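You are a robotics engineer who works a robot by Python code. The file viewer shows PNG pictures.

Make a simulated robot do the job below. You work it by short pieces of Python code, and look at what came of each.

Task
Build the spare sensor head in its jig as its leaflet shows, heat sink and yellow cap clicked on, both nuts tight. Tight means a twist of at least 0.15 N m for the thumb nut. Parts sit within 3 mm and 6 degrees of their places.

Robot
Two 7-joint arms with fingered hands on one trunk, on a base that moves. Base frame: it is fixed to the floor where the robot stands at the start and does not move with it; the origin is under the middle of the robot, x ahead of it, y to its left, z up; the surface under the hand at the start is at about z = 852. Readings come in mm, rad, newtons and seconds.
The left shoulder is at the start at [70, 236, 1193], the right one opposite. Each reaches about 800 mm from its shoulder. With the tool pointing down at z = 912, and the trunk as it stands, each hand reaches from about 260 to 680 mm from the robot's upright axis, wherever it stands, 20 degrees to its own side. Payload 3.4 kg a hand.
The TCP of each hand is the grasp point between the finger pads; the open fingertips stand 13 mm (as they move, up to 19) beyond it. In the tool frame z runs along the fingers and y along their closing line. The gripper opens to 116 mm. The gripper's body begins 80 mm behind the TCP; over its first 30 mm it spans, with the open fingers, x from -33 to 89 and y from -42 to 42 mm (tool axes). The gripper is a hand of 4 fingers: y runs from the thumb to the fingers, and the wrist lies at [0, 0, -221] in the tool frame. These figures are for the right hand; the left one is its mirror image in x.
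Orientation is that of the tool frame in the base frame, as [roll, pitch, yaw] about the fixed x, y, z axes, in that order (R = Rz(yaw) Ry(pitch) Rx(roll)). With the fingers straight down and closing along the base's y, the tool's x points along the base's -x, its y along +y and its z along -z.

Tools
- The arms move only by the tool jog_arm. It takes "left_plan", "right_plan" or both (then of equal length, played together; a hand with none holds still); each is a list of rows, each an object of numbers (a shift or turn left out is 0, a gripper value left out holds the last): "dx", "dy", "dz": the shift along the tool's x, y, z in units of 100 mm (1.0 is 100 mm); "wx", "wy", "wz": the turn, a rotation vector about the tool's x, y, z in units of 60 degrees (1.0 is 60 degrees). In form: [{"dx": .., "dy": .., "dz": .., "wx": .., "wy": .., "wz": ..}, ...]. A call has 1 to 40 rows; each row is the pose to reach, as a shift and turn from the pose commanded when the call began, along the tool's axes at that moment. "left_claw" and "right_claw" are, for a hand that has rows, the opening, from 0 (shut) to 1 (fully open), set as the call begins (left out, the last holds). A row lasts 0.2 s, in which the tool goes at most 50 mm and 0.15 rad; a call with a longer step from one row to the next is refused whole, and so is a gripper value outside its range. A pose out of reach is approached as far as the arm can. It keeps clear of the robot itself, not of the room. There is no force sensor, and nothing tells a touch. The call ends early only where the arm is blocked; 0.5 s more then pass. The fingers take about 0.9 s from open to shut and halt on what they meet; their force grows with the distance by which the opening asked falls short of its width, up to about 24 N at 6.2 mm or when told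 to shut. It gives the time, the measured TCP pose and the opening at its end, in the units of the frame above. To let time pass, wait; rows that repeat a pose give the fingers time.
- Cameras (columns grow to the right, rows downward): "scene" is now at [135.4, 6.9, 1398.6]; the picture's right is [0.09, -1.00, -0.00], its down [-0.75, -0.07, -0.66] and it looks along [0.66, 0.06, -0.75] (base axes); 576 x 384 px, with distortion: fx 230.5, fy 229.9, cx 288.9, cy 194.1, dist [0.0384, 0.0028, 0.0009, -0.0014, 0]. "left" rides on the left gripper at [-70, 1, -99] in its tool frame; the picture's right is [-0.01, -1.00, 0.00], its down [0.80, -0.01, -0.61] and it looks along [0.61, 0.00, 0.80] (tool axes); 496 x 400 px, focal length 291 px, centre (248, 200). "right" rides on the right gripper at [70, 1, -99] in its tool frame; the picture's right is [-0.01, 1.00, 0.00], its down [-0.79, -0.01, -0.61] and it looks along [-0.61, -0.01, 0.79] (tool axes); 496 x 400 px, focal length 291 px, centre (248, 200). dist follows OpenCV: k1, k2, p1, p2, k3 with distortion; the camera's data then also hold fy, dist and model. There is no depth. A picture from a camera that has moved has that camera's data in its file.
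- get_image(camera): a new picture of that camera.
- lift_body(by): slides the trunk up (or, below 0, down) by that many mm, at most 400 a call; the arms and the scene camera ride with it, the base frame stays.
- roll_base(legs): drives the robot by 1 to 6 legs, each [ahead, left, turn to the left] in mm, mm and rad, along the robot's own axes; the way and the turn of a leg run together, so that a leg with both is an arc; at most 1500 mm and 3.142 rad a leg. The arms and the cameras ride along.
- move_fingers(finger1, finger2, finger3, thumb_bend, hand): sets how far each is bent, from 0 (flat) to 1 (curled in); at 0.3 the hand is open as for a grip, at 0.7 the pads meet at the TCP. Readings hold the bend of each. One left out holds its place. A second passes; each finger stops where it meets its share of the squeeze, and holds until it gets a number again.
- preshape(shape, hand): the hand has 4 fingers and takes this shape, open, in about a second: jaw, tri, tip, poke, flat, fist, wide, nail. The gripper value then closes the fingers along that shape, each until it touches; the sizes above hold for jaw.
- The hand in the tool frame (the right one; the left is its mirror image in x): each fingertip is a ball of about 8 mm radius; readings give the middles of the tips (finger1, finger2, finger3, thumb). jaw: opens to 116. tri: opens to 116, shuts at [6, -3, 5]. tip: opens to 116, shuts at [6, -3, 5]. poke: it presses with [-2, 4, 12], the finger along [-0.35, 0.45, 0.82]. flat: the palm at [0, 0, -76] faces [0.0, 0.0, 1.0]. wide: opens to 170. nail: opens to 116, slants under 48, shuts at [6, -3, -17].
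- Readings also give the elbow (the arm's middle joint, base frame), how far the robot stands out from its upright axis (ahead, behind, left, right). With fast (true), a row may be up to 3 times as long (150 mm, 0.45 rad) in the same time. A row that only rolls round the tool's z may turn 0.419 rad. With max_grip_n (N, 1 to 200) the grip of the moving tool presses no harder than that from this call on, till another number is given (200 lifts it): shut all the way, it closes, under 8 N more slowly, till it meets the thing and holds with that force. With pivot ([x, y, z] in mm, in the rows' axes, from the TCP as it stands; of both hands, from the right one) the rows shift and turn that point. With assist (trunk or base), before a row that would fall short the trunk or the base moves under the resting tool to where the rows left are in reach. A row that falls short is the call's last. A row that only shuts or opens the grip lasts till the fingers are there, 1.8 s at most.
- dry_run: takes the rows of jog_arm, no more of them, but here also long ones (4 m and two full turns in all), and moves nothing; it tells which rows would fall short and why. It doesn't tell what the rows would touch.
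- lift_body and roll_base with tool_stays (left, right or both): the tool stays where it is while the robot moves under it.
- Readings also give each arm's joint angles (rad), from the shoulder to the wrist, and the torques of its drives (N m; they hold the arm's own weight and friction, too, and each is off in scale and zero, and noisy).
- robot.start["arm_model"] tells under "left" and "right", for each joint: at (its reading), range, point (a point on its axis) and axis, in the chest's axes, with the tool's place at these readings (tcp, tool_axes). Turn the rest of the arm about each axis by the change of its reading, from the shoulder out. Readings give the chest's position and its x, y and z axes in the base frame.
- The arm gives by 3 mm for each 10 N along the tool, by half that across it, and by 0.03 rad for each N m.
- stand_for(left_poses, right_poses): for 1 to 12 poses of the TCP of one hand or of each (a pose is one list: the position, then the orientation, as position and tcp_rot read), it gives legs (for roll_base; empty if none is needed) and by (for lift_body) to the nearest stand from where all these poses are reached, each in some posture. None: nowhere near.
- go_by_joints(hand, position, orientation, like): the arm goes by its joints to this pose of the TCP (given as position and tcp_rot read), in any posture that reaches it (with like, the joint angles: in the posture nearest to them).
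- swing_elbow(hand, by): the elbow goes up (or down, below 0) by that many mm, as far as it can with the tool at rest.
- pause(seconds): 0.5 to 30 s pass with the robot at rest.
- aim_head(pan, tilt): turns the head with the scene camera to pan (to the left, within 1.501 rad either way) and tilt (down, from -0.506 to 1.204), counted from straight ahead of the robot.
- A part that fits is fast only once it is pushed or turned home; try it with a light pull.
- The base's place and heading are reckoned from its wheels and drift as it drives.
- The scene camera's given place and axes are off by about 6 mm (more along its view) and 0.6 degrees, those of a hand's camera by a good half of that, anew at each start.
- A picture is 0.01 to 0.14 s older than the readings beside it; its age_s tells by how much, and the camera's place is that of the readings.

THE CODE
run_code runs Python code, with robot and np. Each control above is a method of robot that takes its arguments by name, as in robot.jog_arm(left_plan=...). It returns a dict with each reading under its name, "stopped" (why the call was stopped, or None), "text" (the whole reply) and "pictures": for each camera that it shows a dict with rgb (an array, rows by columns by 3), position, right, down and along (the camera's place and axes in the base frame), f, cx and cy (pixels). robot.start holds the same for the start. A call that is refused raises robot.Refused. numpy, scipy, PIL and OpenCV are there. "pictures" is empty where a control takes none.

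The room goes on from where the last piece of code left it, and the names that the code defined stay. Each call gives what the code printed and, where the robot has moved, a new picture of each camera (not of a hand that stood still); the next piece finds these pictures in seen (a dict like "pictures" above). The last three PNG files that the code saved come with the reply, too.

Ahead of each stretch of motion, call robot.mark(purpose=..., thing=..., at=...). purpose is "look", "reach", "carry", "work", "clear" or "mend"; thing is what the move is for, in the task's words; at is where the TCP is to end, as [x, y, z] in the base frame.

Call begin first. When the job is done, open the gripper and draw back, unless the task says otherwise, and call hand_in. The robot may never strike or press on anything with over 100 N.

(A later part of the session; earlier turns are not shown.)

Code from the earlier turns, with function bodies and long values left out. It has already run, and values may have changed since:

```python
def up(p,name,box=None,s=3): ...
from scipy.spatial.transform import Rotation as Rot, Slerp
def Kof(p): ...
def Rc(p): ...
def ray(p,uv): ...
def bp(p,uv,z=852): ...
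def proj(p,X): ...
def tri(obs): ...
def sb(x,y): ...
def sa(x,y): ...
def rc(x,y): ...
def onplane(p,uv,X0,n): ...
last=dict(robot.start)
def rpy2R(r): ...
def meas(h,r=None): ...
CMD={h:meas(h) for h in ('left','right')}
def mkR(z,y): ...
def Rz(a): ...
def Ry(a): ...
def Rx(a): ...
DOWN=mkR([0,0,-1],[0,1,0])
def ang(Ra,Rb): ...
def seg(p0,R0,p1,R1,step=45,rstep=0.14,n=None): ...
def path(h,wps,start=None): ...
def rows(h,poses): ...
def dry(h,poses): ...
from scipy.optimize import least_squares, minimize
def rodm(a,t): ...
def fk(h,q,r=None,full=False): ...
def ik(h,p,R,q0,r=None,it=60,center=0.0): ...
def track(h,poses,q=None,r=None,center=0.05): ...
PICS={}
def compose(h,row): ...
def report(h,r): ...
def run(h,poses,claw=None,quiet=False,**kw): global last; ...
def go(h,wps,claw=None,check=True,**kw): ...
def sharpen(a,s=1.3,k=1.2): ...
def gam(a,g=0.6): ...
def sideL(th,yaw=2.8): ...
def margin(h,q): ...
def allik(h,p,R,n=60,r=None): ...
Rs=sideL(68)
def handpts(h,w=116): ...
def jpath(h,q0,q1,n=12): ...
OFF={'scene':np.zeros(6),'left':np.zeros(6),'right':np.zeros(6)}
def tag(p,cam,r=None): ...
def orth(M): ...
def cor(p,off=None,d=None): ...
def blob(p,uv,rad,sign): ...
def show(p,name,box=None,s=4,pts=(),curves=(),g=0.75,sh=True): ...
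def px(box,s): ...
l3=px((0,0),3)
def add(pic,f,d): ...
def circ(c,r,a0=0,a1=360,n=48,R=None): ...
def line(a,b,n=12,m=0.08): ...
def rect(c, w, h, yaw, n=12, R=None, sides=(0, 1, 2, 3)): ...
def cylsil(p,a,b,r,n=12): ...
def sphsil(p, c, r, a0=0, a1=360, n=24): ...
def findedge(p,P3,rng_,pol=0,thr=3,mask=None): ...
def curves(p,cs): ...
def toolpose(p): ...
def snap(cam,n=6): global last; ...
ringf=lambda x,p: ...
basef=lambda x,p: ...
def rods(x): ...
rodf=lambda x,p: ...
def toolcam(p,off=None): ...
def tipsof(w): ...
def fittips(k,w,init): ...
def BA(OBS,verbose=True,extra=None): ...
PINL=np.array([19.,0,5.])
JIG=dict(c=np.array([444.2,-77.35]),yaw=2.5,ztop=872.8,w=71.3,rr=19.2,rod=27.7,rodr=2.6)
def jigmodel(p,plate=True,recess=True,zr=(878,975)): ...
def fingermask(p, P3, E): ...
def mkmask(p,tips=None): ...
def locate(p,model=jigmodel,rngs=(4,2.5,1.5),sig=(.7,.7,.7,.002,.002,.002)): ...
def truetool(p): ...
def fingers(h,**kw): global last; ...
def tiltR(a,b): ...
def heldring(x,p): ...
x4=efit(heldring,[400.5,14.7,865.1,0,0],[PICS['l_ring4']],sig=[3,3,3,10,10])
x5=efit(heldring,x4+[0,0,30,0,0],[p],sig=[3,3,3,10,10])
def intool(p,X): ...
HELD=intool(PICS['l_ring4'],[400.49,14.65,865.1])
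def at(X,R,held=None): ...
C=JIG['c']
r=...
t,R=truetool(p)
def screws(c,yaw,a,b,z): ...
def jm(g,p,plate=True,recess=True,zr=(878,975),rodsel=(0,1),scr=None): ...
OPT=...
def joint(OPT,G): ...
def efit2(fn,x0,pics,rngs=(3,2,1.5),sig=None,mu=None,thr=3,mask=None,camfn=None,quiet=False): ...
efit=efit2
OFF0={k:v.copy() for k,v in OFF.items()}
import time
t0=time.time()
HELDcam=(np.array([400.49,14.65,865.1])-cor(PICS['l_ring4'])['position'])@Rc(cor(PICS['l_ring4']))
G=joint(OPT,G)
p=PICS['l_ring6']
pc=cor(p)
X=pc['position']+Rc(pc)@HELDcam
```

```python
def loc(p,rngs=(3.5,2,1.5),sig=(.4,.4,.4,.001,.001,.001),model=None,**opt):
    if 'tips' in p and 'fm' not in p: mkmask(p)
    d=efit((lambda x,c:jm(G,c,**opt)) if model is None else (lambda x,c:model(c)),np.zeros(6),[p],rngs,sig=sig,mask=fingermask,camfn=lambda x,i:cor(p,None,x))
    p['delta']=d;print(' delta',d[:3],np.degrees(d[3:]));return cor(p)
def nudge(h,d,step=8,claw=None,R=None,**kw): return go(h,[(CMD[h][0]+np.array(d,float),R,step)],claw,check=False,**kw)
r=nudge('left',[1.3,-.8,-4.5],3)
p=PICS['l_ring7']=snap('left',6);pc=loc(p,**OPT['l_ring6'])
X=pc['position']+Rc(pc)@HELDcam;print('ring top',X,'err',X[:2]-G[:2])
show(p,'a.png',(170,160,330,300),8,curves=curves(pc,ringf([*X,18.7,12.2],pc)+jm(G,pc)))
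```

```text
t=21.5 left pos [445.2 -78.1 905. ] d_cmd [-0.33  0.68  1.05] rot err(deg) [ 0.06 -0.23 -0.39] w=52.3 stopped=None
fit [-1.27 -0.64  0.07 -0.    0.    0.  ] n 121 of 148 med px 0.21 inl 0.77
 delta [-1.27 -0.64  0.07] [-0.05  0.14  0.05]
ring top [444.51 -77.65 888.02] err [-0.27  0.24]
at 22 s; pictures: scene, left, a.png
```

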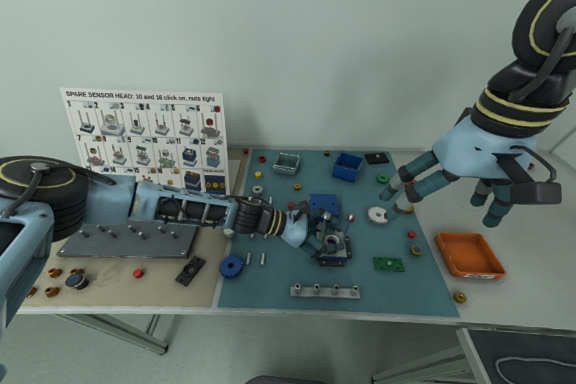

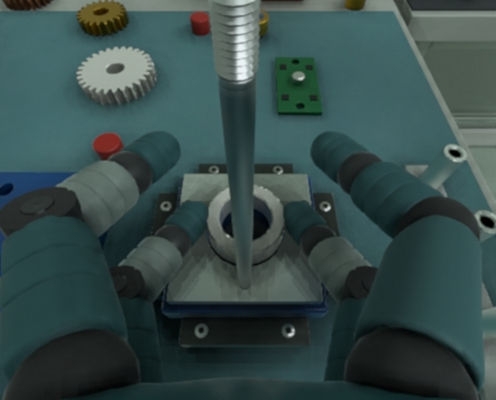

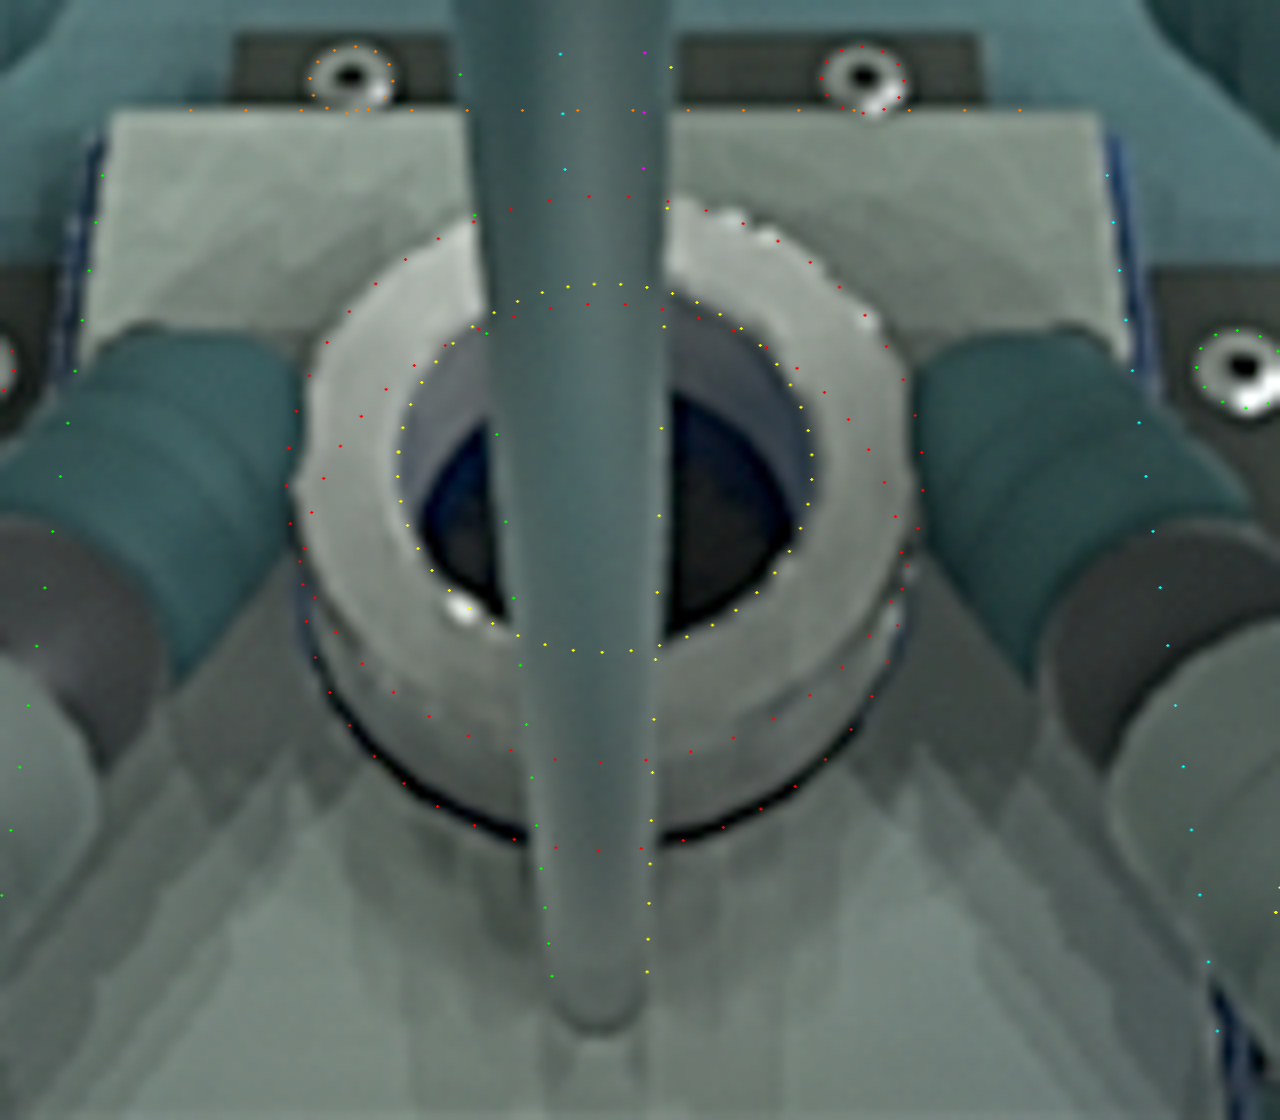

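```python
r=nudge('left',[.2,-.1,-2.8],3)
p=PICS['l_ring8']=snap('left',4);pc=loc(p,**OPT['l_ring6'])
X=pc['position']+Rc(pc)@HELDcam;print('ring top',X,'err',X[:2]-G[:2])
show(p,'a.png',(170,160,330,300),6)
if np.linalg.norm(X[:2]-G[:2])<.8:
    robot.mark(purpose='clear',thing='ring (step 2)',at=(CMD['left'][0]+[0,0,140]).tolist())
    r=fingers('left',finger2=0.52,finger3=0.52)
    p=PICS['l_ring9']=snap('left',6);pc=loc(p,**OPT['l_ring6'])
    x=efit(lambda x,p:[(circ(x,12.2,-60,60,20),-1),(circ(x,12.2,120,240,20),-1),(circ(x,18.6,-80,0,20),1),(circ(x,18.6,180,260,20),1)],[G[0],G[1],882],[p],sig=[1,1,5])
    show(p,'b.png',(170,160,330,300),6,curves=curves(pc,ringf([*x,18.7,12.2],pc)))
```

```text
t=22.1 left pos [445.3 -78.7 901.1] d_cmd [-0.43  0.18 -0.05] rot err(deg) [-0.23 -0.3  -0.12] w=52.3 stopped=None
fit [ 0.4  -0.13  0.77 -0.    0.   -0.  ] n 118 of 148 med px 0.19 inl 0.81
 delta [ 0.4  -0.13  0.77] [-0.03  0.07 -0.03]
ring top [444.44 -77.8  885.15] err [-0.34  0.08]
t=23.5 left pos [444.8 -78.6 900.9] d_cmd [-0.93  0.28 -0.25] rot err(deg) [-0.12 -0.21 -0.22] w=52.3 stopped=None
[0.52, 0.52, 0.53, 0.52] [[-19.1, 33.7, 3.9], [19.3, 33.2, 7.8], [19.0, -30.6, 8.6], [-18.8, -33.4, 5.1]]
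fit [ 0.74 -0.11  0.71 -0.    0.   -0.  ] n 119 of 148 med px 0.23 inl 0.76
 delta [ 0.74 -0.11  0.71] [-0.04  0.05 -0.01]
fit [444.69 -78.22 882.02] n 68 of 80 med px 0.28 inl 0.82
at 24 s; pictures: scene, a.png, b.png
```

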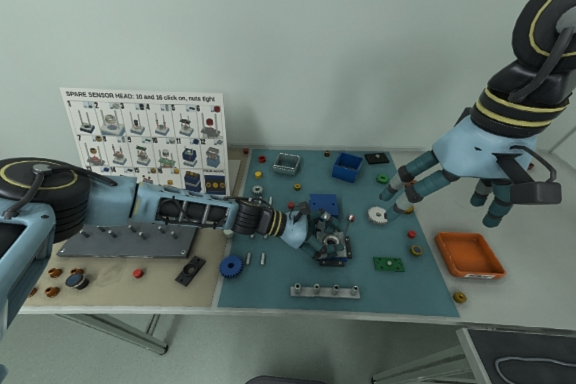

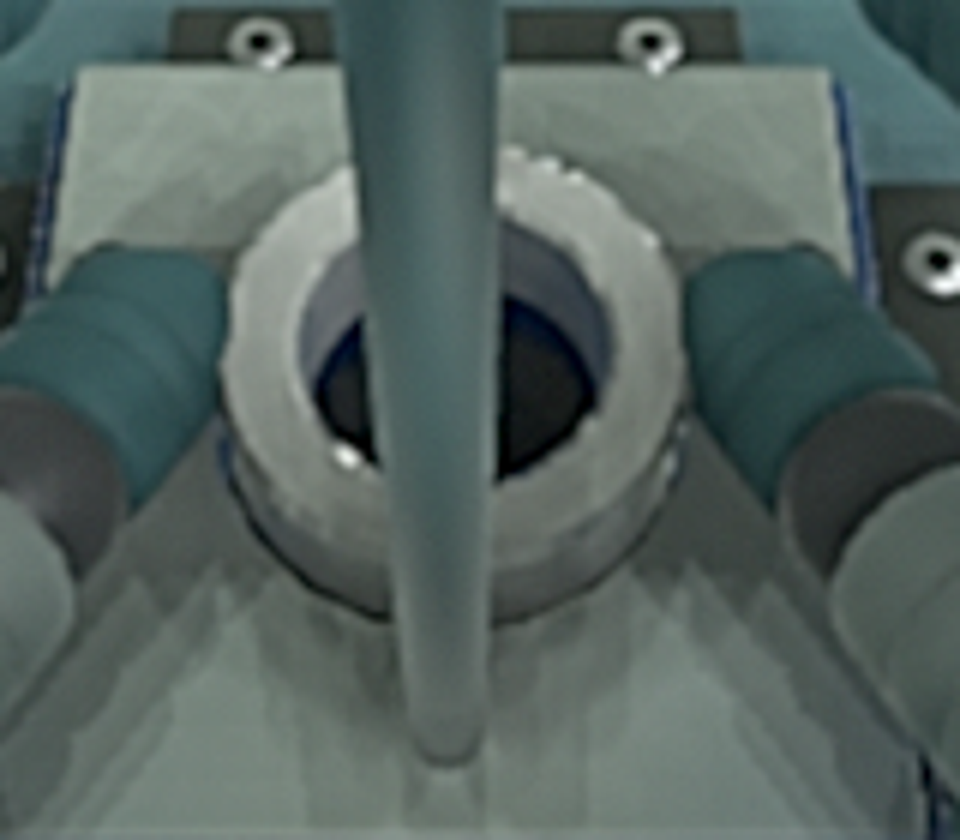

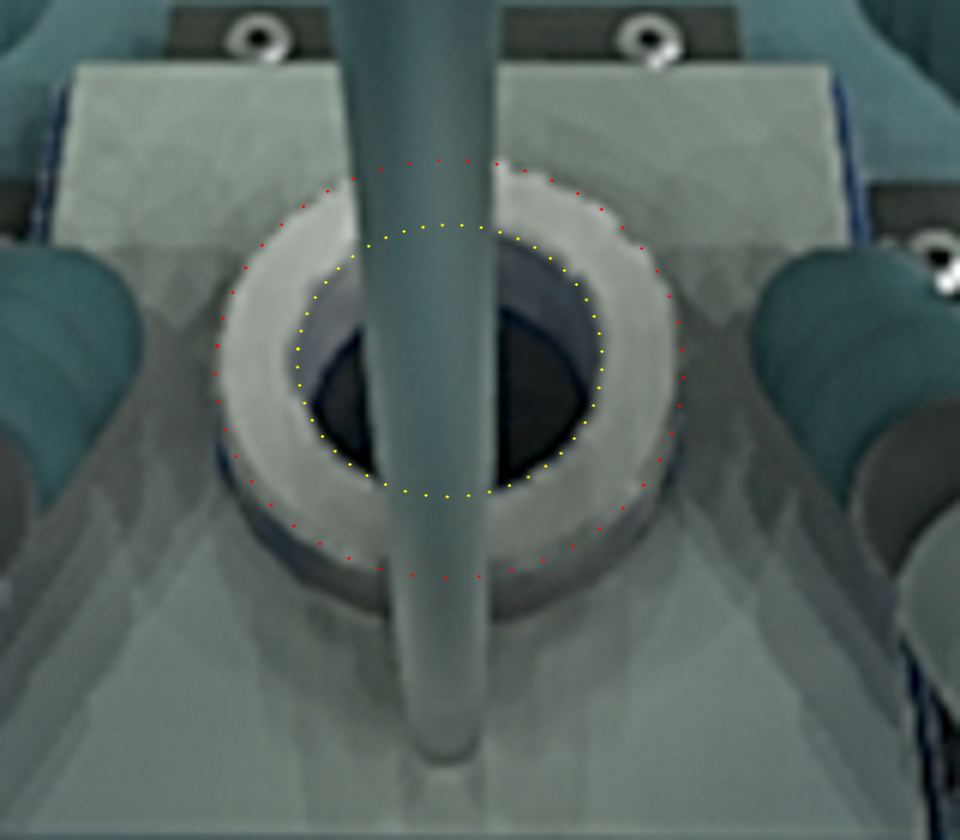

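```python
sc=cor(PICS['s1']);b6=px((0,190),6)
for z in(870,878,885): print('barrel top',z,bp(sc,b6(440,535),z))
print('barrel foot',bp(sc,b6(487,565),853))
for n,uv in [('bush',(470,487)),('bush',(318,612)),('bush',(338,497)),('red',(833,502)),('plate corner',(345,392)),('plate corner',(1128,404)),('edge',(600,695))]: print(n,bp(sc,b6(*uv),853))
print('dark plate',[bp(sc,b6(*uv),856) for uv in[(1174,391),(1237,425),(1119,574),(1050,537),(1187,414),(1093,538)]])
def side(th,head):  # fingers point along heading (deg), camera on top, left hand
    return Rz(head+90)@Rx(-th)@Rz(-90)@DOWN
B=np.array([310,505,872.])
up0=CMD['left'][0]+[-3,60,25]
for hd in(-60,-40,-20,0,20):
    Rb=side(64,hd)
    ps=path('left',[(up0,Rs,100),(B+[0,0,90]-Rb@PINL,Rb,100,.3),(B-Rb@PINL,Rb,100),(B+[0,0,90]-Rb@PINL,Rb,100),([444,-20,1030]-Rs@PINL,side(64,-87.5),100,.3),([444,-77,1030]-Rs@PINL,),([444,-77,890]-Rs@PINL,)])
    print(hd,len(ps),dry('left',ps).split('\n')[0])
```

```text
barrel top 870 [316.76 504.48 870.  ]
barrel top 878 [314.05 496.94 878.  ]
barrel top 885 [311.68 490.34 885.  ]
barrel foot [312.35 495.59 853.  ]
bush [341.2  522.54 853.  ]
bush [293.41 543.15 853.  ]
bush [335.12 568.55 853.  ]
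red [342.32 381.13 853.  ]
plate corner [377.5  598.59 853.  ]
plate corner [389.71 282.04 853.  ]
edge [270.07 425.58 853.  ]
dark plate [array([395.23, 263.68, 856.  ]), array([382.03, 232.73, 856.  ]), array([320.13, 257.95, 856.  ]), array([332.39, 289.71, 856.  ]), array([385.48, 254.77, 856.  ]), array([332.96, 273.12, 856.  ])]
-60 21 left hand would fall short: row 17, 18, 19, 20, 21 (row 17: joint 1, 2, 7 at its end (1 is at the shoulder); short by 6.0 mm and 0.0 rad; another posture of the arm reaches the last pose; with assist the robot looks for a place from which the rows are in reach)
-40 21 left hand would fall short: row 17, 18, 19, 20, 21 (row 17: joint 1, 2, 7 at its end (1 is at the shoulder); short by 6.0 mm and 0.0 rad; another posture of the arm reaches the last pose; with assist the robot looks for a place from which the rows are in reach)
-20 21 left hand would fall short: row 17, 18, 19, 20, 21 (row 17: joint 1, 2, 7 at its end (1 is at the shoulder); short by 6.0 mm and 0.0 rad; another posture of the arm reaches the last pose; with assist the robot looks for a place from which the rows are in reach)
0 21 left hand would fall short: row 12, 17, 18, 19, 20, 21 (row 12: joint 4 at its end (1 is at the shoulder); short by 24.0 mm and 0.052 rad; another posture of the arm reaches the last pose; with assist the robot looks for a place from which the rows are in reach)
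20 23 left hand would fall short: row 5, 6, 7, 8, 11, 12, 13, 14, 15, 16, 17, 18, 19, 20, 21, 22, 23 (row 5: joint 4 at its end (1 is at the shoulder); short by 18.0 mm and 0.07 rad; another posture of the arm reaches the last pose; with assist the robot looks for a place from which the rows are in reach)
at 24 s; pictures: scene
```

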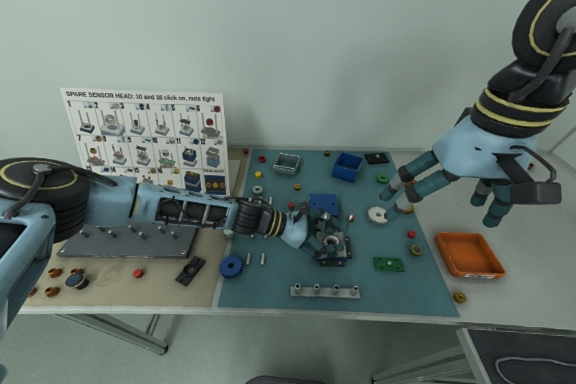

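```python
B=np.array([314,496,872.])
q0=np.array(last['left_joint angles']);print(q0)
for hd in(-60,-35,-15):
    Rb=side(64,hd);print('heading',hd)
    sols=allik('left',B+[0,0,80]-Rb@PINL,Rb,40)
    for q in sols:
        if margin('left',q)>.2: print(q,round(margin('left',q),2),fk('left',q,None,True)[2][3])
    ps=path('left',[(up0,Rs,45),(B+[0,0,80]-Rb@PINL,Rb)]);qq,w=track('left',ps);print(' tracked',qq,w)
```

```text
[ 1.46  0.53 -2.1   1.66  0.34  0.34  2.48]
heading -60
[-0.59  0.85  0.94  1.45  2.1  -1.75  0.03] 0.26 [  -6.79  458.01 1052.32]
[ 2.38  2.21 -2.21  1.45  2.24 -1.65 -0.04] 0.36 [ -17.58  469.98 1080.06]
[-0.83  0.96  0.94  1.45  2.29 -1.61 -0.06] 0.32 [ -20.21  474.19 1091.14]
[-0.94  1.    0.95  1.45  2.37 -1.57 -0.11] 0.22 [ -22.58  479.87 1107.46]
[ 0.42  1.93 -1.32  1.45  0.16  1.36  2.4 ] 0.6 [  47.83  502.36 1263.38]
[-0.67  2.21 -0.93  1.45 -2.3  -1.61 -1.18] 0.36 [ 172.98  470.09 1298.7 ]
[-0.6   2.18 -0.94  1.45 -2.36 -1.58 -1.15] 0.39 [ 160.71  474.63 1299.85]
 tracked [ 0.41  1.93 -1.31  1.45  0.17  1.36  2.4 ] 8.490188290180487e-13
heading -35
[-0.3   0.38  1.21  1.81  1.63 -1.78  0.4 ] 0.22 [  7.84 363.33 960.2 ]
[-0.58  0.49  1.13  1.81  1.85 -1.53  0.35] 0.47 [-45.63 388.57 998.32]
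[-0.6   0.5   1.13  1.81 -1.28  1.52 -2.79] 0.21 [ -47.76  389.86 1000.58]
[ 1.26  2.2  -1.87  1.81 -0.1   0.91  2.75] 0.25 [ -65.8   473.22 1230.8 ]
[ 1.1   2.18 -1.8   1.81  0.05  0.91  2.64] 0.36 [ -51.89  476.98 1250.87]
[ 2.12  0.65  2.05  1.81 -1.62 -1.8  -1.33] 0.21 [ 250.08  422.02 1290.11]
[2.31 0.73 2.05 1.81 1.39 1.64 1.83] 0.37 [ 216.67  437.6  1313.3 ]
[ 2.46  0.78  2.03  1.81 -1.85 -1.53 -1.29] 0.48 [ 189.92  447.76 1325.27]
[-0.    2.19 -1.31  1.81  0.86  1.16  2.06] 0.38 [  77.34  475.63 1332.01]
[-0.06  2.2  -1.29  1.81 -2.24 -1.19 -1.11] 0.37 [  86.27  474.18 1333.76]
 tracked [ 0.51  2.15 -1.54  1.81  0.52  0.99  2.28] 6.139675504261503e-13
heading -15
[-0.11  0.09  1.35  2.09  1.31 -1.78  0.54] 0.23 [ 48.06 287.79 926.91]
[-0.48  0.2   1.21  2.09 -1.59  1.43 -2.55] 0.42 [-41.8  316.79 958.1 ]
[-0.51  0.21  1.2   2.09  1.57 -1.4   0.59] 0.42 [-47.91 319.45 961.99]
[-0.75  0.31  1.14  2.09  1.74 -1.17  0.57] 0.4 [ -93.26  344.49 1003.  ]
[ 1.14  2.35 -1.88  2.09  0.25  0.52  2.55] 0.21 [ -91.23  450.11 1259.82]
[ 1.12  2.35 -1.87  2.09  0.28  0.52  2.52] 0.22 [ -88.64  451.02 1263.17]
[ 0.91  2.31 -1.79  2.09 -2.55 -0.58 -0.86] 0.26 [ -62.04  458.07 1291.83]
[ 0.84  2.3  -1.76  2.09 -2.48 -0.61 -0.92] 0.27 [ -53.67  459.6  1299.18]
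[2.4  0.67 2.   2.09 1.66 1.53 1.79] 0.42 [ 212.01  426.83 1335.03]
[ 2.68  0.76  1.93  2.09 -1.62 -1.33 -1.36] 0.29 [ 159.91  443.65 1353.27]
[-0.04  2.3  -1.37  2.09  1.31  1.05  1.83] 0.27 [  82.35  459.21 1357.21]
[-0.1   2.31 -1.35  2.09  1.34  1.09  1.82] 0.26 [  93.32  457.63 1358.16]
 tracked [ 0.76  2.29 -1.73  2.09  0.75  0.64  2.16] 1.2639816757224528e-12
at 24 s; pictures: none, as the robot has not moved
```

```python
Rj=side(64,-87.6);Rb=side(64,-12)
def P(X,R): return (np.array(X,float)-R@PINL,R,140,.4)
head=[(up0,Rs,100),P(B+[0,0,70],Rb),P(B,Rb),P(B+[0,0,45],Rb)]
tail=[P([444,-20,1035],Rj),P([444,-77,1035],Rj),P([444,-77,890],Rj)]
for name,via in [('direct',[]),('low fwd',[P([470,400,930],side(64,-12)),P([520,200,950],side(64,-40))]),('fwd',[P([480,330,960],side(64,-20))]),('low',[P([400,300,920],side(64,-40)),P([430,60,930],Rj)]),
   ('turn first',[P([380,380,960],side(64,-70))]),('keep',[P([470,250,980],side(64,-12)),P([500,50,1030],side(64,-50))]),('fwd2',[P([520,430,960],side(64,-20)),P([540,150,1000],side(64,-50))])]:
    ps=path('left',head+via+tail);print(name,len(ps),dry('left',ps).split('\n')[0])
qb,w=track('left',path('left',[(up0,Rs,45),(B+[0,0,60]-Rb@PINL,Rb)]))
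qj,_,_=ik('left',np.array([440,20,1035])-Rj@PINL,Rj,[1.7,.9,-2.25,2,.2,.4,2.6]);print(qb,qj)
jpath('left',qb,qj,8)
```

```text
direct 14 left hand would fall short: row 12, 13, 14 (row 12: joint 1, 2, 7 at its end (1 is at the shoulder); short by 7.0 mm and 0.0 rad; another posture of the arm reaches the last pose; with assist the robot looks for a place from which the rows are in reach)
low fwd 17 every row is in reach
fwd 15 every row is in reach
low 16 left hand would fall short: row 11, 14, 15, 16 (row 11: joint 7 at its end (1 is at the shoulder); short by 57.0 mm and 0.192 rad; another posture of the arm reaches the last pose; with assist the robot looks for a place from which the rows are in reach)
turn first 16 left hand would fall short: row 14, 15, 16 (row 14: joint 1, 2, 7 at its end (1 is at the shoulder); short by 8.0 mm and 0.0 rad; another posture of the arm reaches the last pose; with assist the robot looks for a place from which the rows are in reach)
keep 17 left hand would fall short: row 10, 11 (row 10: joint 4 at its end (1 is at the shoulder); short by 85.0 mm and 0.0 rad; another posture of the arm reaches the last pose; with assist the robot looks for a place from which the rows are in reach)
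fwd2 17 left hand would fall short: row 15, 16, 17 (row 15: joint 1, 2, 7 at its end (1 is at the shoulder); short by 8.0 mm and 0.0 rad; another posture of the arm reaches the last pose; with assist the robot looks for a place from which the rows are in reach)
[ 0.87  2.26 -1.83  2.1   0.79  0.57  2.08] [ 2.2   0.76 -2.46  1.98  0.3   0.52  2.83]
0.0 [317.75 495.2  951.27] z [ 0.88 -0.19 -0.44] minz 921.0 leaf 233.0 miny 418.0
0.12 [367.29 426.17 940.84] z [ 0.87 -0.36 -0.33] minz 900.0 leaf 175.0 miny 352.0
0.25 [410.89 351.05 947.74] z [ 0.81 -0.54 -0.23] minz 901.0 leaf 133.0 miny 280.0
0.38 [442.79 274.45 967.27] z [ 0.71 -0.69 -0.15] minz 918.0 leaf 111.0 miny 210.0
0.5 [460.27 201.04 993.02] z [ 0.57 -0.82 -0.1 ] minz 945.0 leaf 107.0 miny 146.0
0.62 [ 464.05  135.23 1018.4 ] z [ 0.4  -0.91 -0.11] minz 974.0 leaf 177.0 miny 92.0
0.75 [ 457.95   80.78 1038.2 ] z [ 0.25 -0.95 -0.17] minz 997.0 leaf 195.0 miny 45.0
0.88 [ 447.84   40.53 1049.9 ] z [ 0.12 -0.95 -0.29] minz 1014.0 leaf 275.0 miny 10.0
1.0 [ 440.16   16.17 1054.27] z [ 0.04 -0.9  -0.44] minz 1024.0 leaf 288.0 miny -10.0
at 24 s; pictures: scene
```

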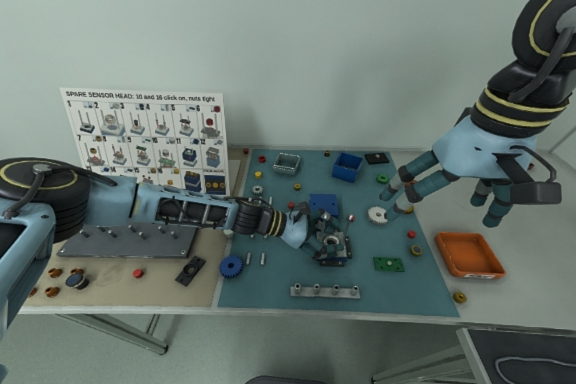

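```python
def PP(X,R,st=45,rs=.14,pin=None): return (np.array(X,float)-R@(PINL if pin is None else pin),R,st,rs)
robot.mark(purpose='reach',thing='lens barrel (step 3)',at=(B-Rb@PINL).tolist())
c0=CMD['left'][0]
r=go('left',[(c0+[0,4,12],Rs,12),(c0+[-2,50,45],Rs,30),PP([400,250,965],side(66,-52)),PP(B+[0,0,62],Rb)],claw=0.42)
print(r['left_joint angles'],r['left_elbow'],r['left_fingertips'])
p=PICS['l_bar1']=snap('left',8)
show(p,'a.png',None,3)
```

```text
NOT RUN: left hand would fall short: row 9, 10, 11, 12, 13, 14, 15, 16 (row 9: joint 3, 7 at its end (1 is at the shoulder); short by 18.0 mm and 0.035 rad; another posture of the arm reaches the last pose; with assist the robot looks for a place from which the rows are in reach)
left fingertips at the last pose, as now bent (base frame): [[336.0, 527.0, 969.0], [324.0, 529.0, 933.0], [310.0, 466.0, 933.0], [323.0, 460.0, 969.0]]
Traceback (most recent call last):
  File "code29", line 5, in <module>
    r=go('left',[(c0+[0,4,12],Rs,12),(c0+[-2,50,45],Rs,30),PP([400,250,965],side(66,-52)),PP(B+[0,0,62],Rb)],claw=0.42)
  File "code6", line 7, in go
    print('NOT RUN:',t);raise RuntimeError('unreachable')
                        ^^^^^^^^^^^^^^^^^^^^^^^^^^^^^^^^^
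RuntimeError: unreachable
at 24 s; pictures: scene
```

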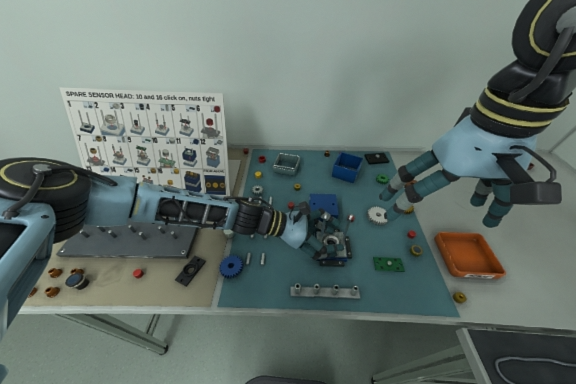

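```python
def ok(h,wps):
    ps=path(h,wps)
    if len(ps)>40: return 'too long'
    t=dry(h,ps).split('\n')[0];return 'OK' if 'every row' in t else t[:110]
out0=[(c0+[0,4,12],Rs,12),(c0+[-2,50,45],Rs,60)]
back=[P(B,Rb),P(B+[0,0,45],Rb),P([480,330,960],side(64,-20))]+tail
for name,via in [('direct',[]),('a',[P([430,250,945],side(66,-52))]),('b',[P([460,300,945],side(64,-35))]),('c',[P([480,330,960],side(64,-20))]),('d',[P([400,250,945],side(66,-65))]),('e',[P([450,300,950],side(66,-60))])]:
    print(name,ok('left',out0+[(v[0],v[1],45,.14) for v in via]+[PP(B+[0,0,62],Rb)]),'|',ok('left',out0+via+[P(B+[0,0,62],Rb)]+back))
qa,_=track('left',path('left',out0));qf,_,_=ik('left',B+[0,0,70]-Rb@PINL,Rb,[-0.6,0.25,1.17,2.09,1.65,-1.3,0.58]);print(qa,qf);jpath('left',qa,qf,8)
```

```text
direct OK | OK
a left hand would fall short: row 9 (row 9: joint 3, 7 at its end (1 is at the shoulder); short by 19.0 mm and 0 | left hand would fall short: row 5 (row 5: joint 7 at its end (1 is at the shoulder); short by 58.0 mm and 0.14
b left hand would fall short: row 9, 10, 11, 12, 13 (row 9: joint 3, 7 at its end (1 is at the shoulder); short  | left hand would fall short: row 6, 7 (row 6: joint 3, 7 at its end (1 is at the shoulder); short by 108.0 mm a
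c left hand would fall short: row 9, 10, 11, 12, 13, 14, 15 (row 9: joint 3, 7 at its end (1 is at the shoulder) | left hand would fall short: row 5, 6, 7 (row 5: joint 3, 7 at its end (1 is at the shoulder); short by 21.0 mm
d OK | OK
e OK | OK
[ 1.67  0.67 -2.23  1.8   0.38  0.41  2.51] [-0.61  0.2   1.16  2.11  1.59 -1.26  0.6 ]
0.0 [443.73 -28.88 946.15] z [ 0.05 -0.93 -0.37] minz 916.0 leaf None miny -55.0
0.12 [ 446.16 -115.48 1022.81] z [ 0.14 -0.98 -0.14] minz 990.0 leaf None miny -142.0
0.25 [ 471.54 -138.21 1103.85] z [ 0.29 -0.96  0.05] minz 1064.0 leaf None miny -173.0
0.38 [ 519.86  -96.24 1157.26] z [ 0.47 -0.87  0.14] minz 1104.0 leaf None miny -146.0
0.5 [ 570.07   -0.81 1161.35] z [ 0.64 -0.75  0.14] minz 1104.0 leaf None miny -62.0
0.62 [ 590.77  129.14 1115.8 ] z [ 0.78 -0.62  0.06] minz 1064.0 leaf 120.0 miny 59.0
0.75 [ 555.86  270.61 1043.15] z [ 0.87 -0.49 -0.07] minz 995.0 leaf 63.0 miny 196.0
0.88 [458.59 399.69 980.09] z [ 0.91 -0.34 -0.24] minz 937.0 leaf 118.0 miny 323.0
1.0 [317.75 495.2  961.27] z [ 0.88 -0.19 -0.44] minz 931.0 leaf 238.0 miny 418.0
at 24 s; pictures: scene
```

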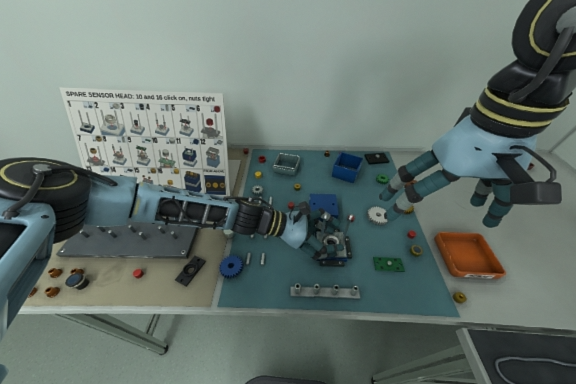

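```python
robot.mark(purpose='reach',thing='lens barrel (step 3)',at=(B-Rb@PINL).tolist())
r=go('left',[(c0+[0,4,12],Rs,12),(c0+[-2,50,45],Rs,30),PP(B+[0,0,62],Rb)],claw=0.42)
print(r['left_joint angles'],r['left_elbow'],r['left_fingertips'])
p=PICS['l_bar1']=snap('left',8)
show(p,'a.png',None,3)
PICS['s3']=snap('scene',8);show(PICS['s3'],'b.png',(290,200,380,290),10)
```

```text
t=28.5 left pos [317.2 495.  954.2] d_cmd [-0.55 -0.2   0.93] rot err(deg) [ 0.05 -0.07 -0.22] w=48.5 stopped=None
[1.246, 2.365, -1.974, 2.108, 0.211, 0.45, 2.546] [-100.2, 445.6, 1239.0] [[-18.7, 33.0, 3.8], [18.4, 32.3, 5.2], [18.7, -31.9, 5.6], [-19.8, -31.5, 4.7]]
at 29 s; pictures: scene, left, a.png, b.png
```

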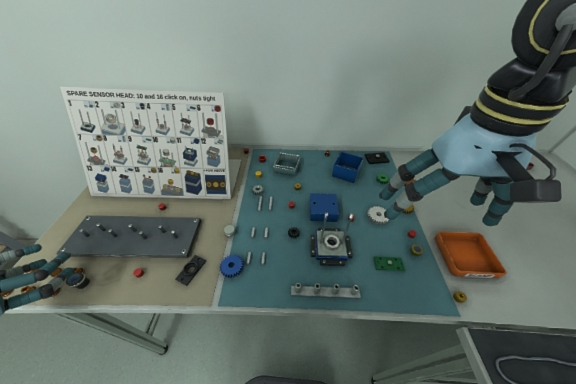

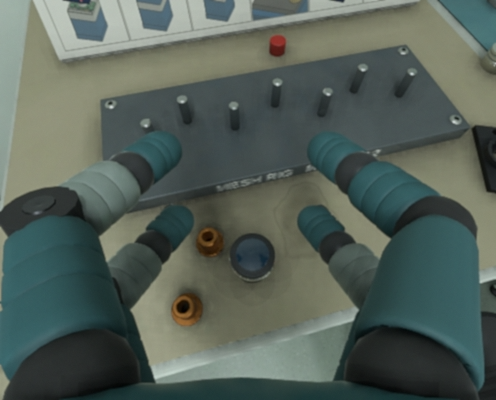

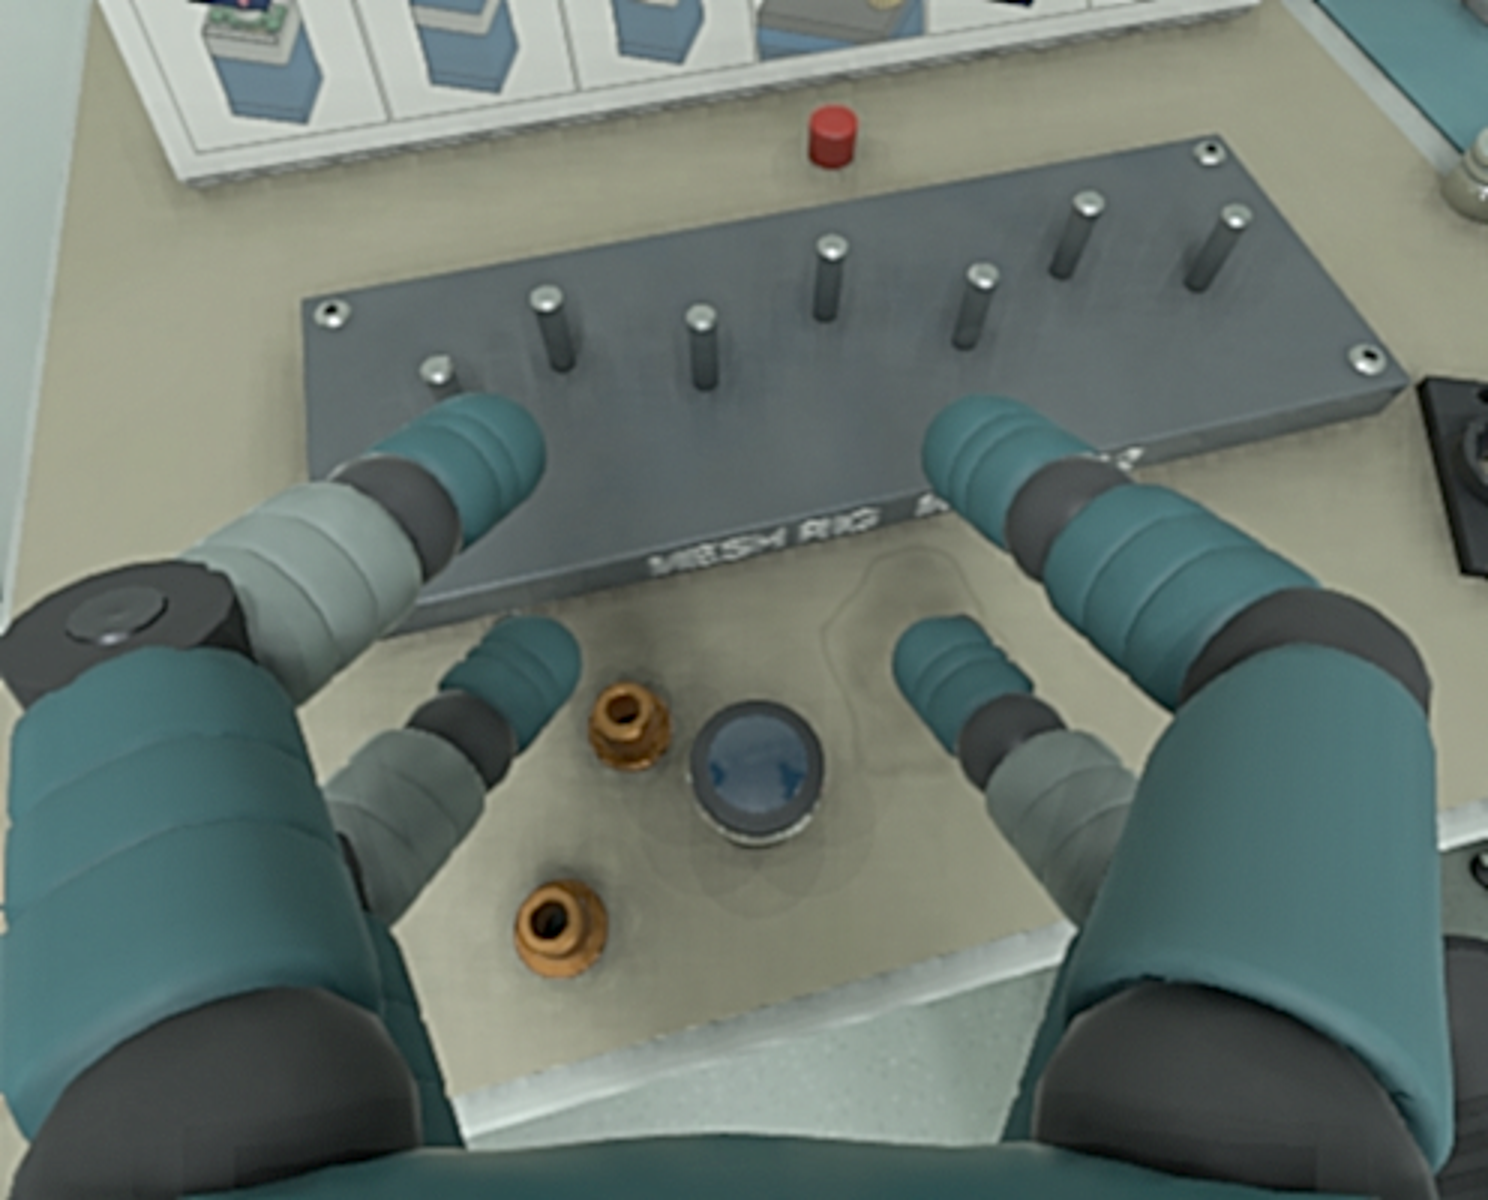

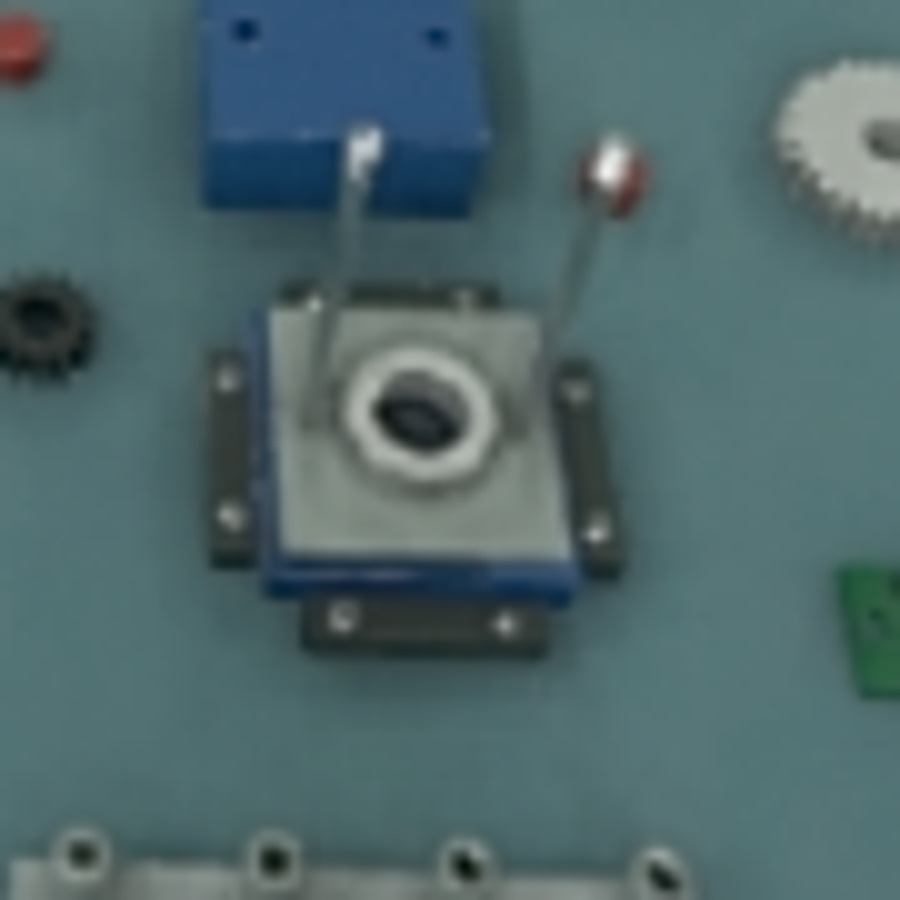

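```python
p=PICS['l_bar1'];pc=cor(p)
# re-aim the head picture on landmarks that the hand camera sees too
pairs=[((331,312),(371,358)),((1210,151),(1171,183)),((1367,357),(1099,367)),((546,296),(587,209)),((701,316),(657,244)),((831,246),(779,212)),((982,275),(841,257)),((1088,203),(958,220)),((1236,215),(1036,253))]
pairs[0]=((331,312),(521,169))
for a,b in pairs: print(tri([(pc,l3(*a)),(sc,b6(*b))]))
print('barrel',tri([(pc,l3(757,768)),(sc,b6(440,535))]))
print('bush',tri([(pc,l3(624,709)),(sc,b6(440,480))]),tri([(pc,l3(547,918)),(sc,b6(286,597))]))
for z in(876,880,884):
    X=bp(pc,l3(757,768),z);x=efit(lambda x,c:[(circ([x[0],x[1],z],x[2],-100,100,30),-1),(circ([x[0],x[1],z],x[3]),(-1,0,1))],[X[0],X[1],14,11],[p])
show(p,'a.png',(190,215,300,300),10)
```

```text
(array([477.92, 583.97, 870.81]), [array([-0., -0.]), array([0., 0.])])
(array([490.41, 294.69, 869.53]), [array([0.1, 0.4]), array([-0. , -0.1])])
(array([397.02, 291.3 , 870.03]), [array([-0. , -0.1]), array([-0.,  0.])])
(array([445.01, 518.98, 894.13]), [array([0.3, 0.5]), array([-0.1, -0.1])])
(array([429.88, 480.45, 893.87]), [array([0.1, 0.2]), array([-0. , -0.1])])
(array([448.56, 440.41, 893.21]), [array([0., 0.]), array([-0., -0.])])
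(array([428.64, 403.61, 893.4 ]), [array([0.1, 0.3]), array([-0. , -0.1])])
(array([449.54, 364.46, 893.16]), [array([0.1, 0.2]), array([-0. , -0.1])])
(array([435.97, 325.36, 892.92]), [array([0.1, 0.4]), array([-0. , -0.1])])
barrel (array([312.36, 492.06, 883.2 ]), [array([0. , 0.1]), array([ 0., -0.])])
bush (array([336.38, 518.21, 870.95]), [array([-0.1, -0.3]), array([-0. ,  0.1])]) (array([293.67, 541.23, 869.95]), [array([-0. ,  0.9]), array([ 0.2, -0.3])])
fit [315.58 491.14  14.77  10.91] n 56 of 78 med px 0.11 inl 1.0
fit [314.44 491.45  14.45  10.68] n 56 of 78 med px 0.11 inl 1.0
fit [313.31 491.77  14.14  10.44] n 56 of 78 med px 0.11 inl 1.0
at 29 s; pictures: a.png
```

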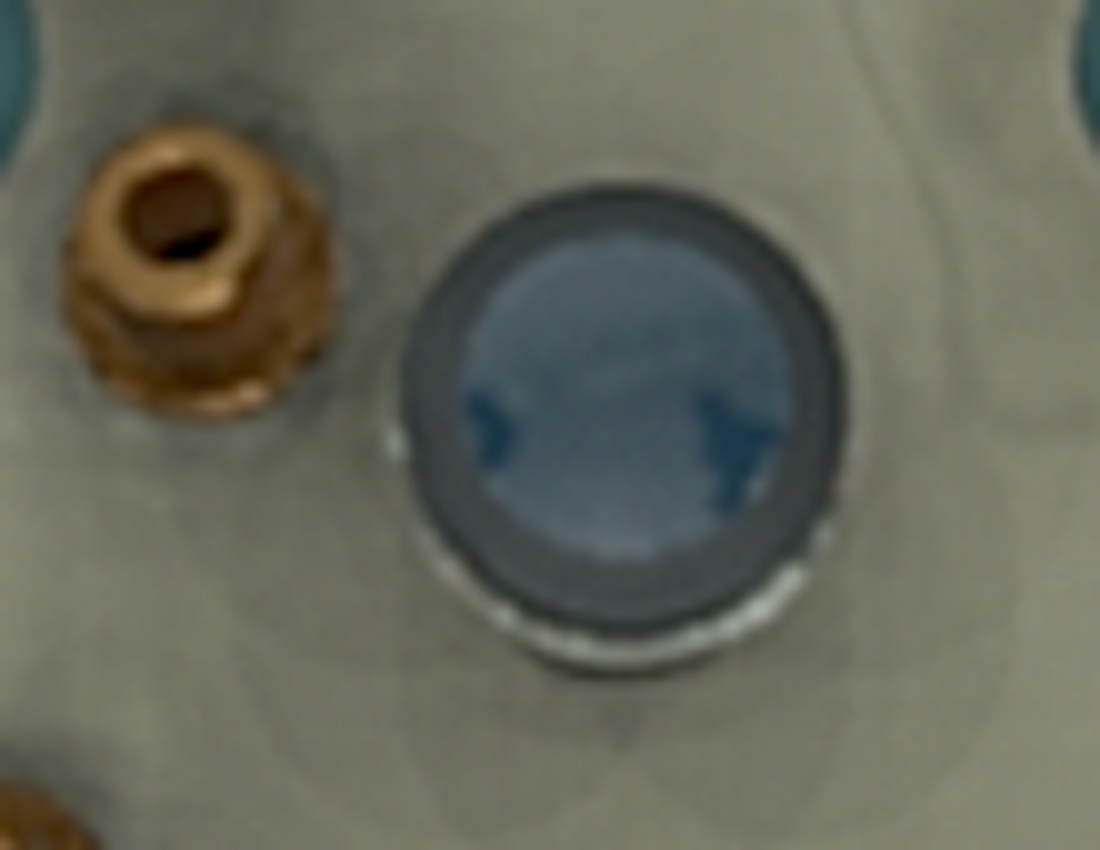

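```python
B=np.array([313.3,491.8,877.3]);fw=np.array([np.cos(np.radians(-12)),np.sin(np.radians(-12)),0])
r=go('left',[PP(B-fw*1+[0,0,14],Rb,25),PP(B-fw*1,Rb,8)],claw=0.38)
p=PICS['l_bar2']=snap('left',6);pc=cor(p)
barf=lambda x,c:[(circ(x[:3],x[3],-100,100,30),-1),(circ(x[:3],x[4]),(-1,0,1))]
xB=efit(barf,[313.3,491.8,883.5,14.15,10.5],[p,PICS['l_bar1']])
t,R=truetool(p);print('pinch',t+R@PINL,r['left_bend'],intool(p,xB[:3]-[0,0,6]))
show(p,'a.png',(150,130,350,300),6,curves=curves(pc,barf(xB,pc)))
```

```text
t=29.9 left pos [316.3 490.4 897.4] d_cmd [ 0.23 -0.81  0.83] rot err(deg) [ 0.05 -0.07 -0.22] w=43.3 stopped=None
fit [314.75 491.51 878.86  14.56  10.87] n 119 of 156 med px 0.17 inl 0.92
pinch [312.67 492.33 877.17] [0.55, 0.55, 0.55, 0.56] [21.91 -0.37  8.87]
at 30 s; pictures: scene, left, a.png
```

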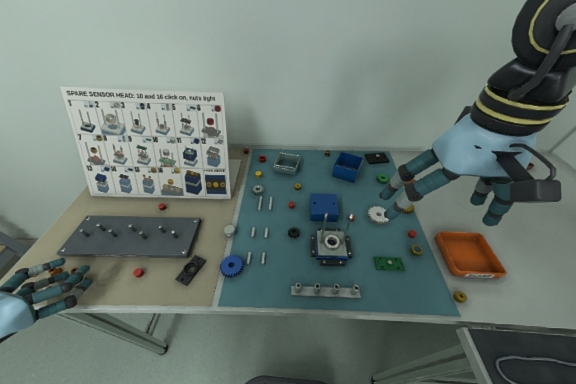

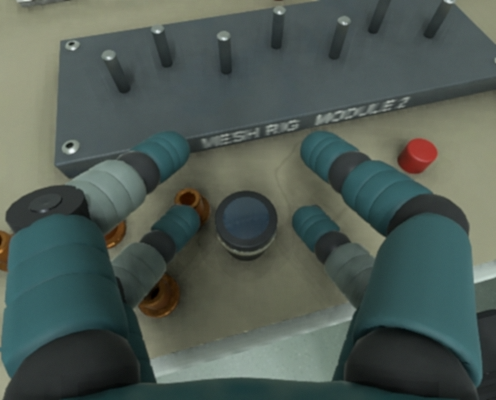

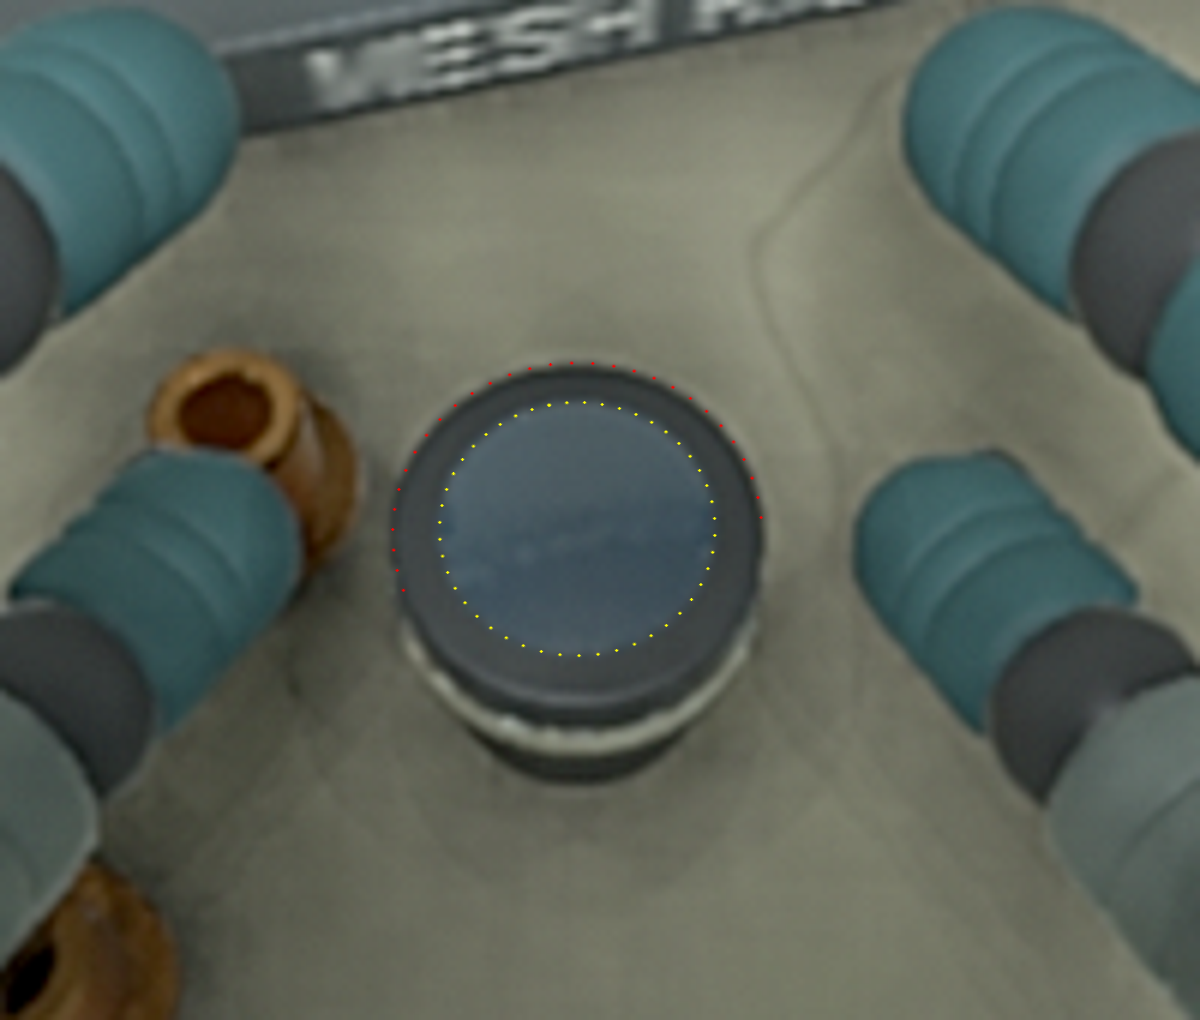

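```python
r=nudge('left',fw*1.2+[0,-.3,-2.8],4)
r=fingers('left',finger2=0.7,finger3=0.7)
p=PICS['l_bar3']=snap('left',6);pc=cor(p)
barz=lambda z:(lambda x,c:[(circ([x[0],x[1],z],x[2],-110,80,30),-1),(circ([x[0],x[1],z],x[3]),(-1,0,1))])
x=efit(barz(879.3),[314.6,491.5,14.5,10.85],[p]);BT=np.array([x[0],x[1],879.3])
HELD=intool(p,BT);HELDcam=(BT-pc['position'])@Rc(pc);print(HELD)
show(p,'a.png',(190,180,310,280),8,curves=curves(pc,barz(879.3)(x,pc)+[circ([x[0],x[1],853],11.5,100,240,12)]))
robot.mark(purpose='carry',thing='lens barrel (step 3)',at=at([G[0],G[1],896],Rj).tolist())
r=nudge('left',[0,0,32],12)
p=PICS['l_bar4']=snap('left',6);show(p,'b.png',(190,180,310,280),8)
```

```text
t=30.6 left pos [316.5 491.6 894.4] d_cmd [-0.75  0.94  0.63] rot err(deg) [ 0.05 -0.07 -0.22] w=43.3 stopped=None
t=31.8 left pos [316.2 491.3 894.5] d_cmd [-1.05  0.64  0.73] rot err(deg) [ 0.05 -0.07 -0.22] w=44.7 stopped=None
[0.55, 0.61, 0.61, 0.56] [[-18.8, 29.7, 4.6], [18.8, 19.7, 6.6], [19.1, -19.6, 6.6], [-19.3, -30.4, 5.0]]
fit [314.55 492.11  14.39  10.85] n 56 of 78 med px 0.09 inl 0.98
[14.42  0.28  3.96]
t=33.0 left pos [317.4 490.  926.6] d_cmd [ 0.15 -0.66  0.83] rot err(deg) [ 0.08  0.04 -0.22] w=44.7 stopped=None
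at 33 s; pictures: scene, left, a.png, b.png
```

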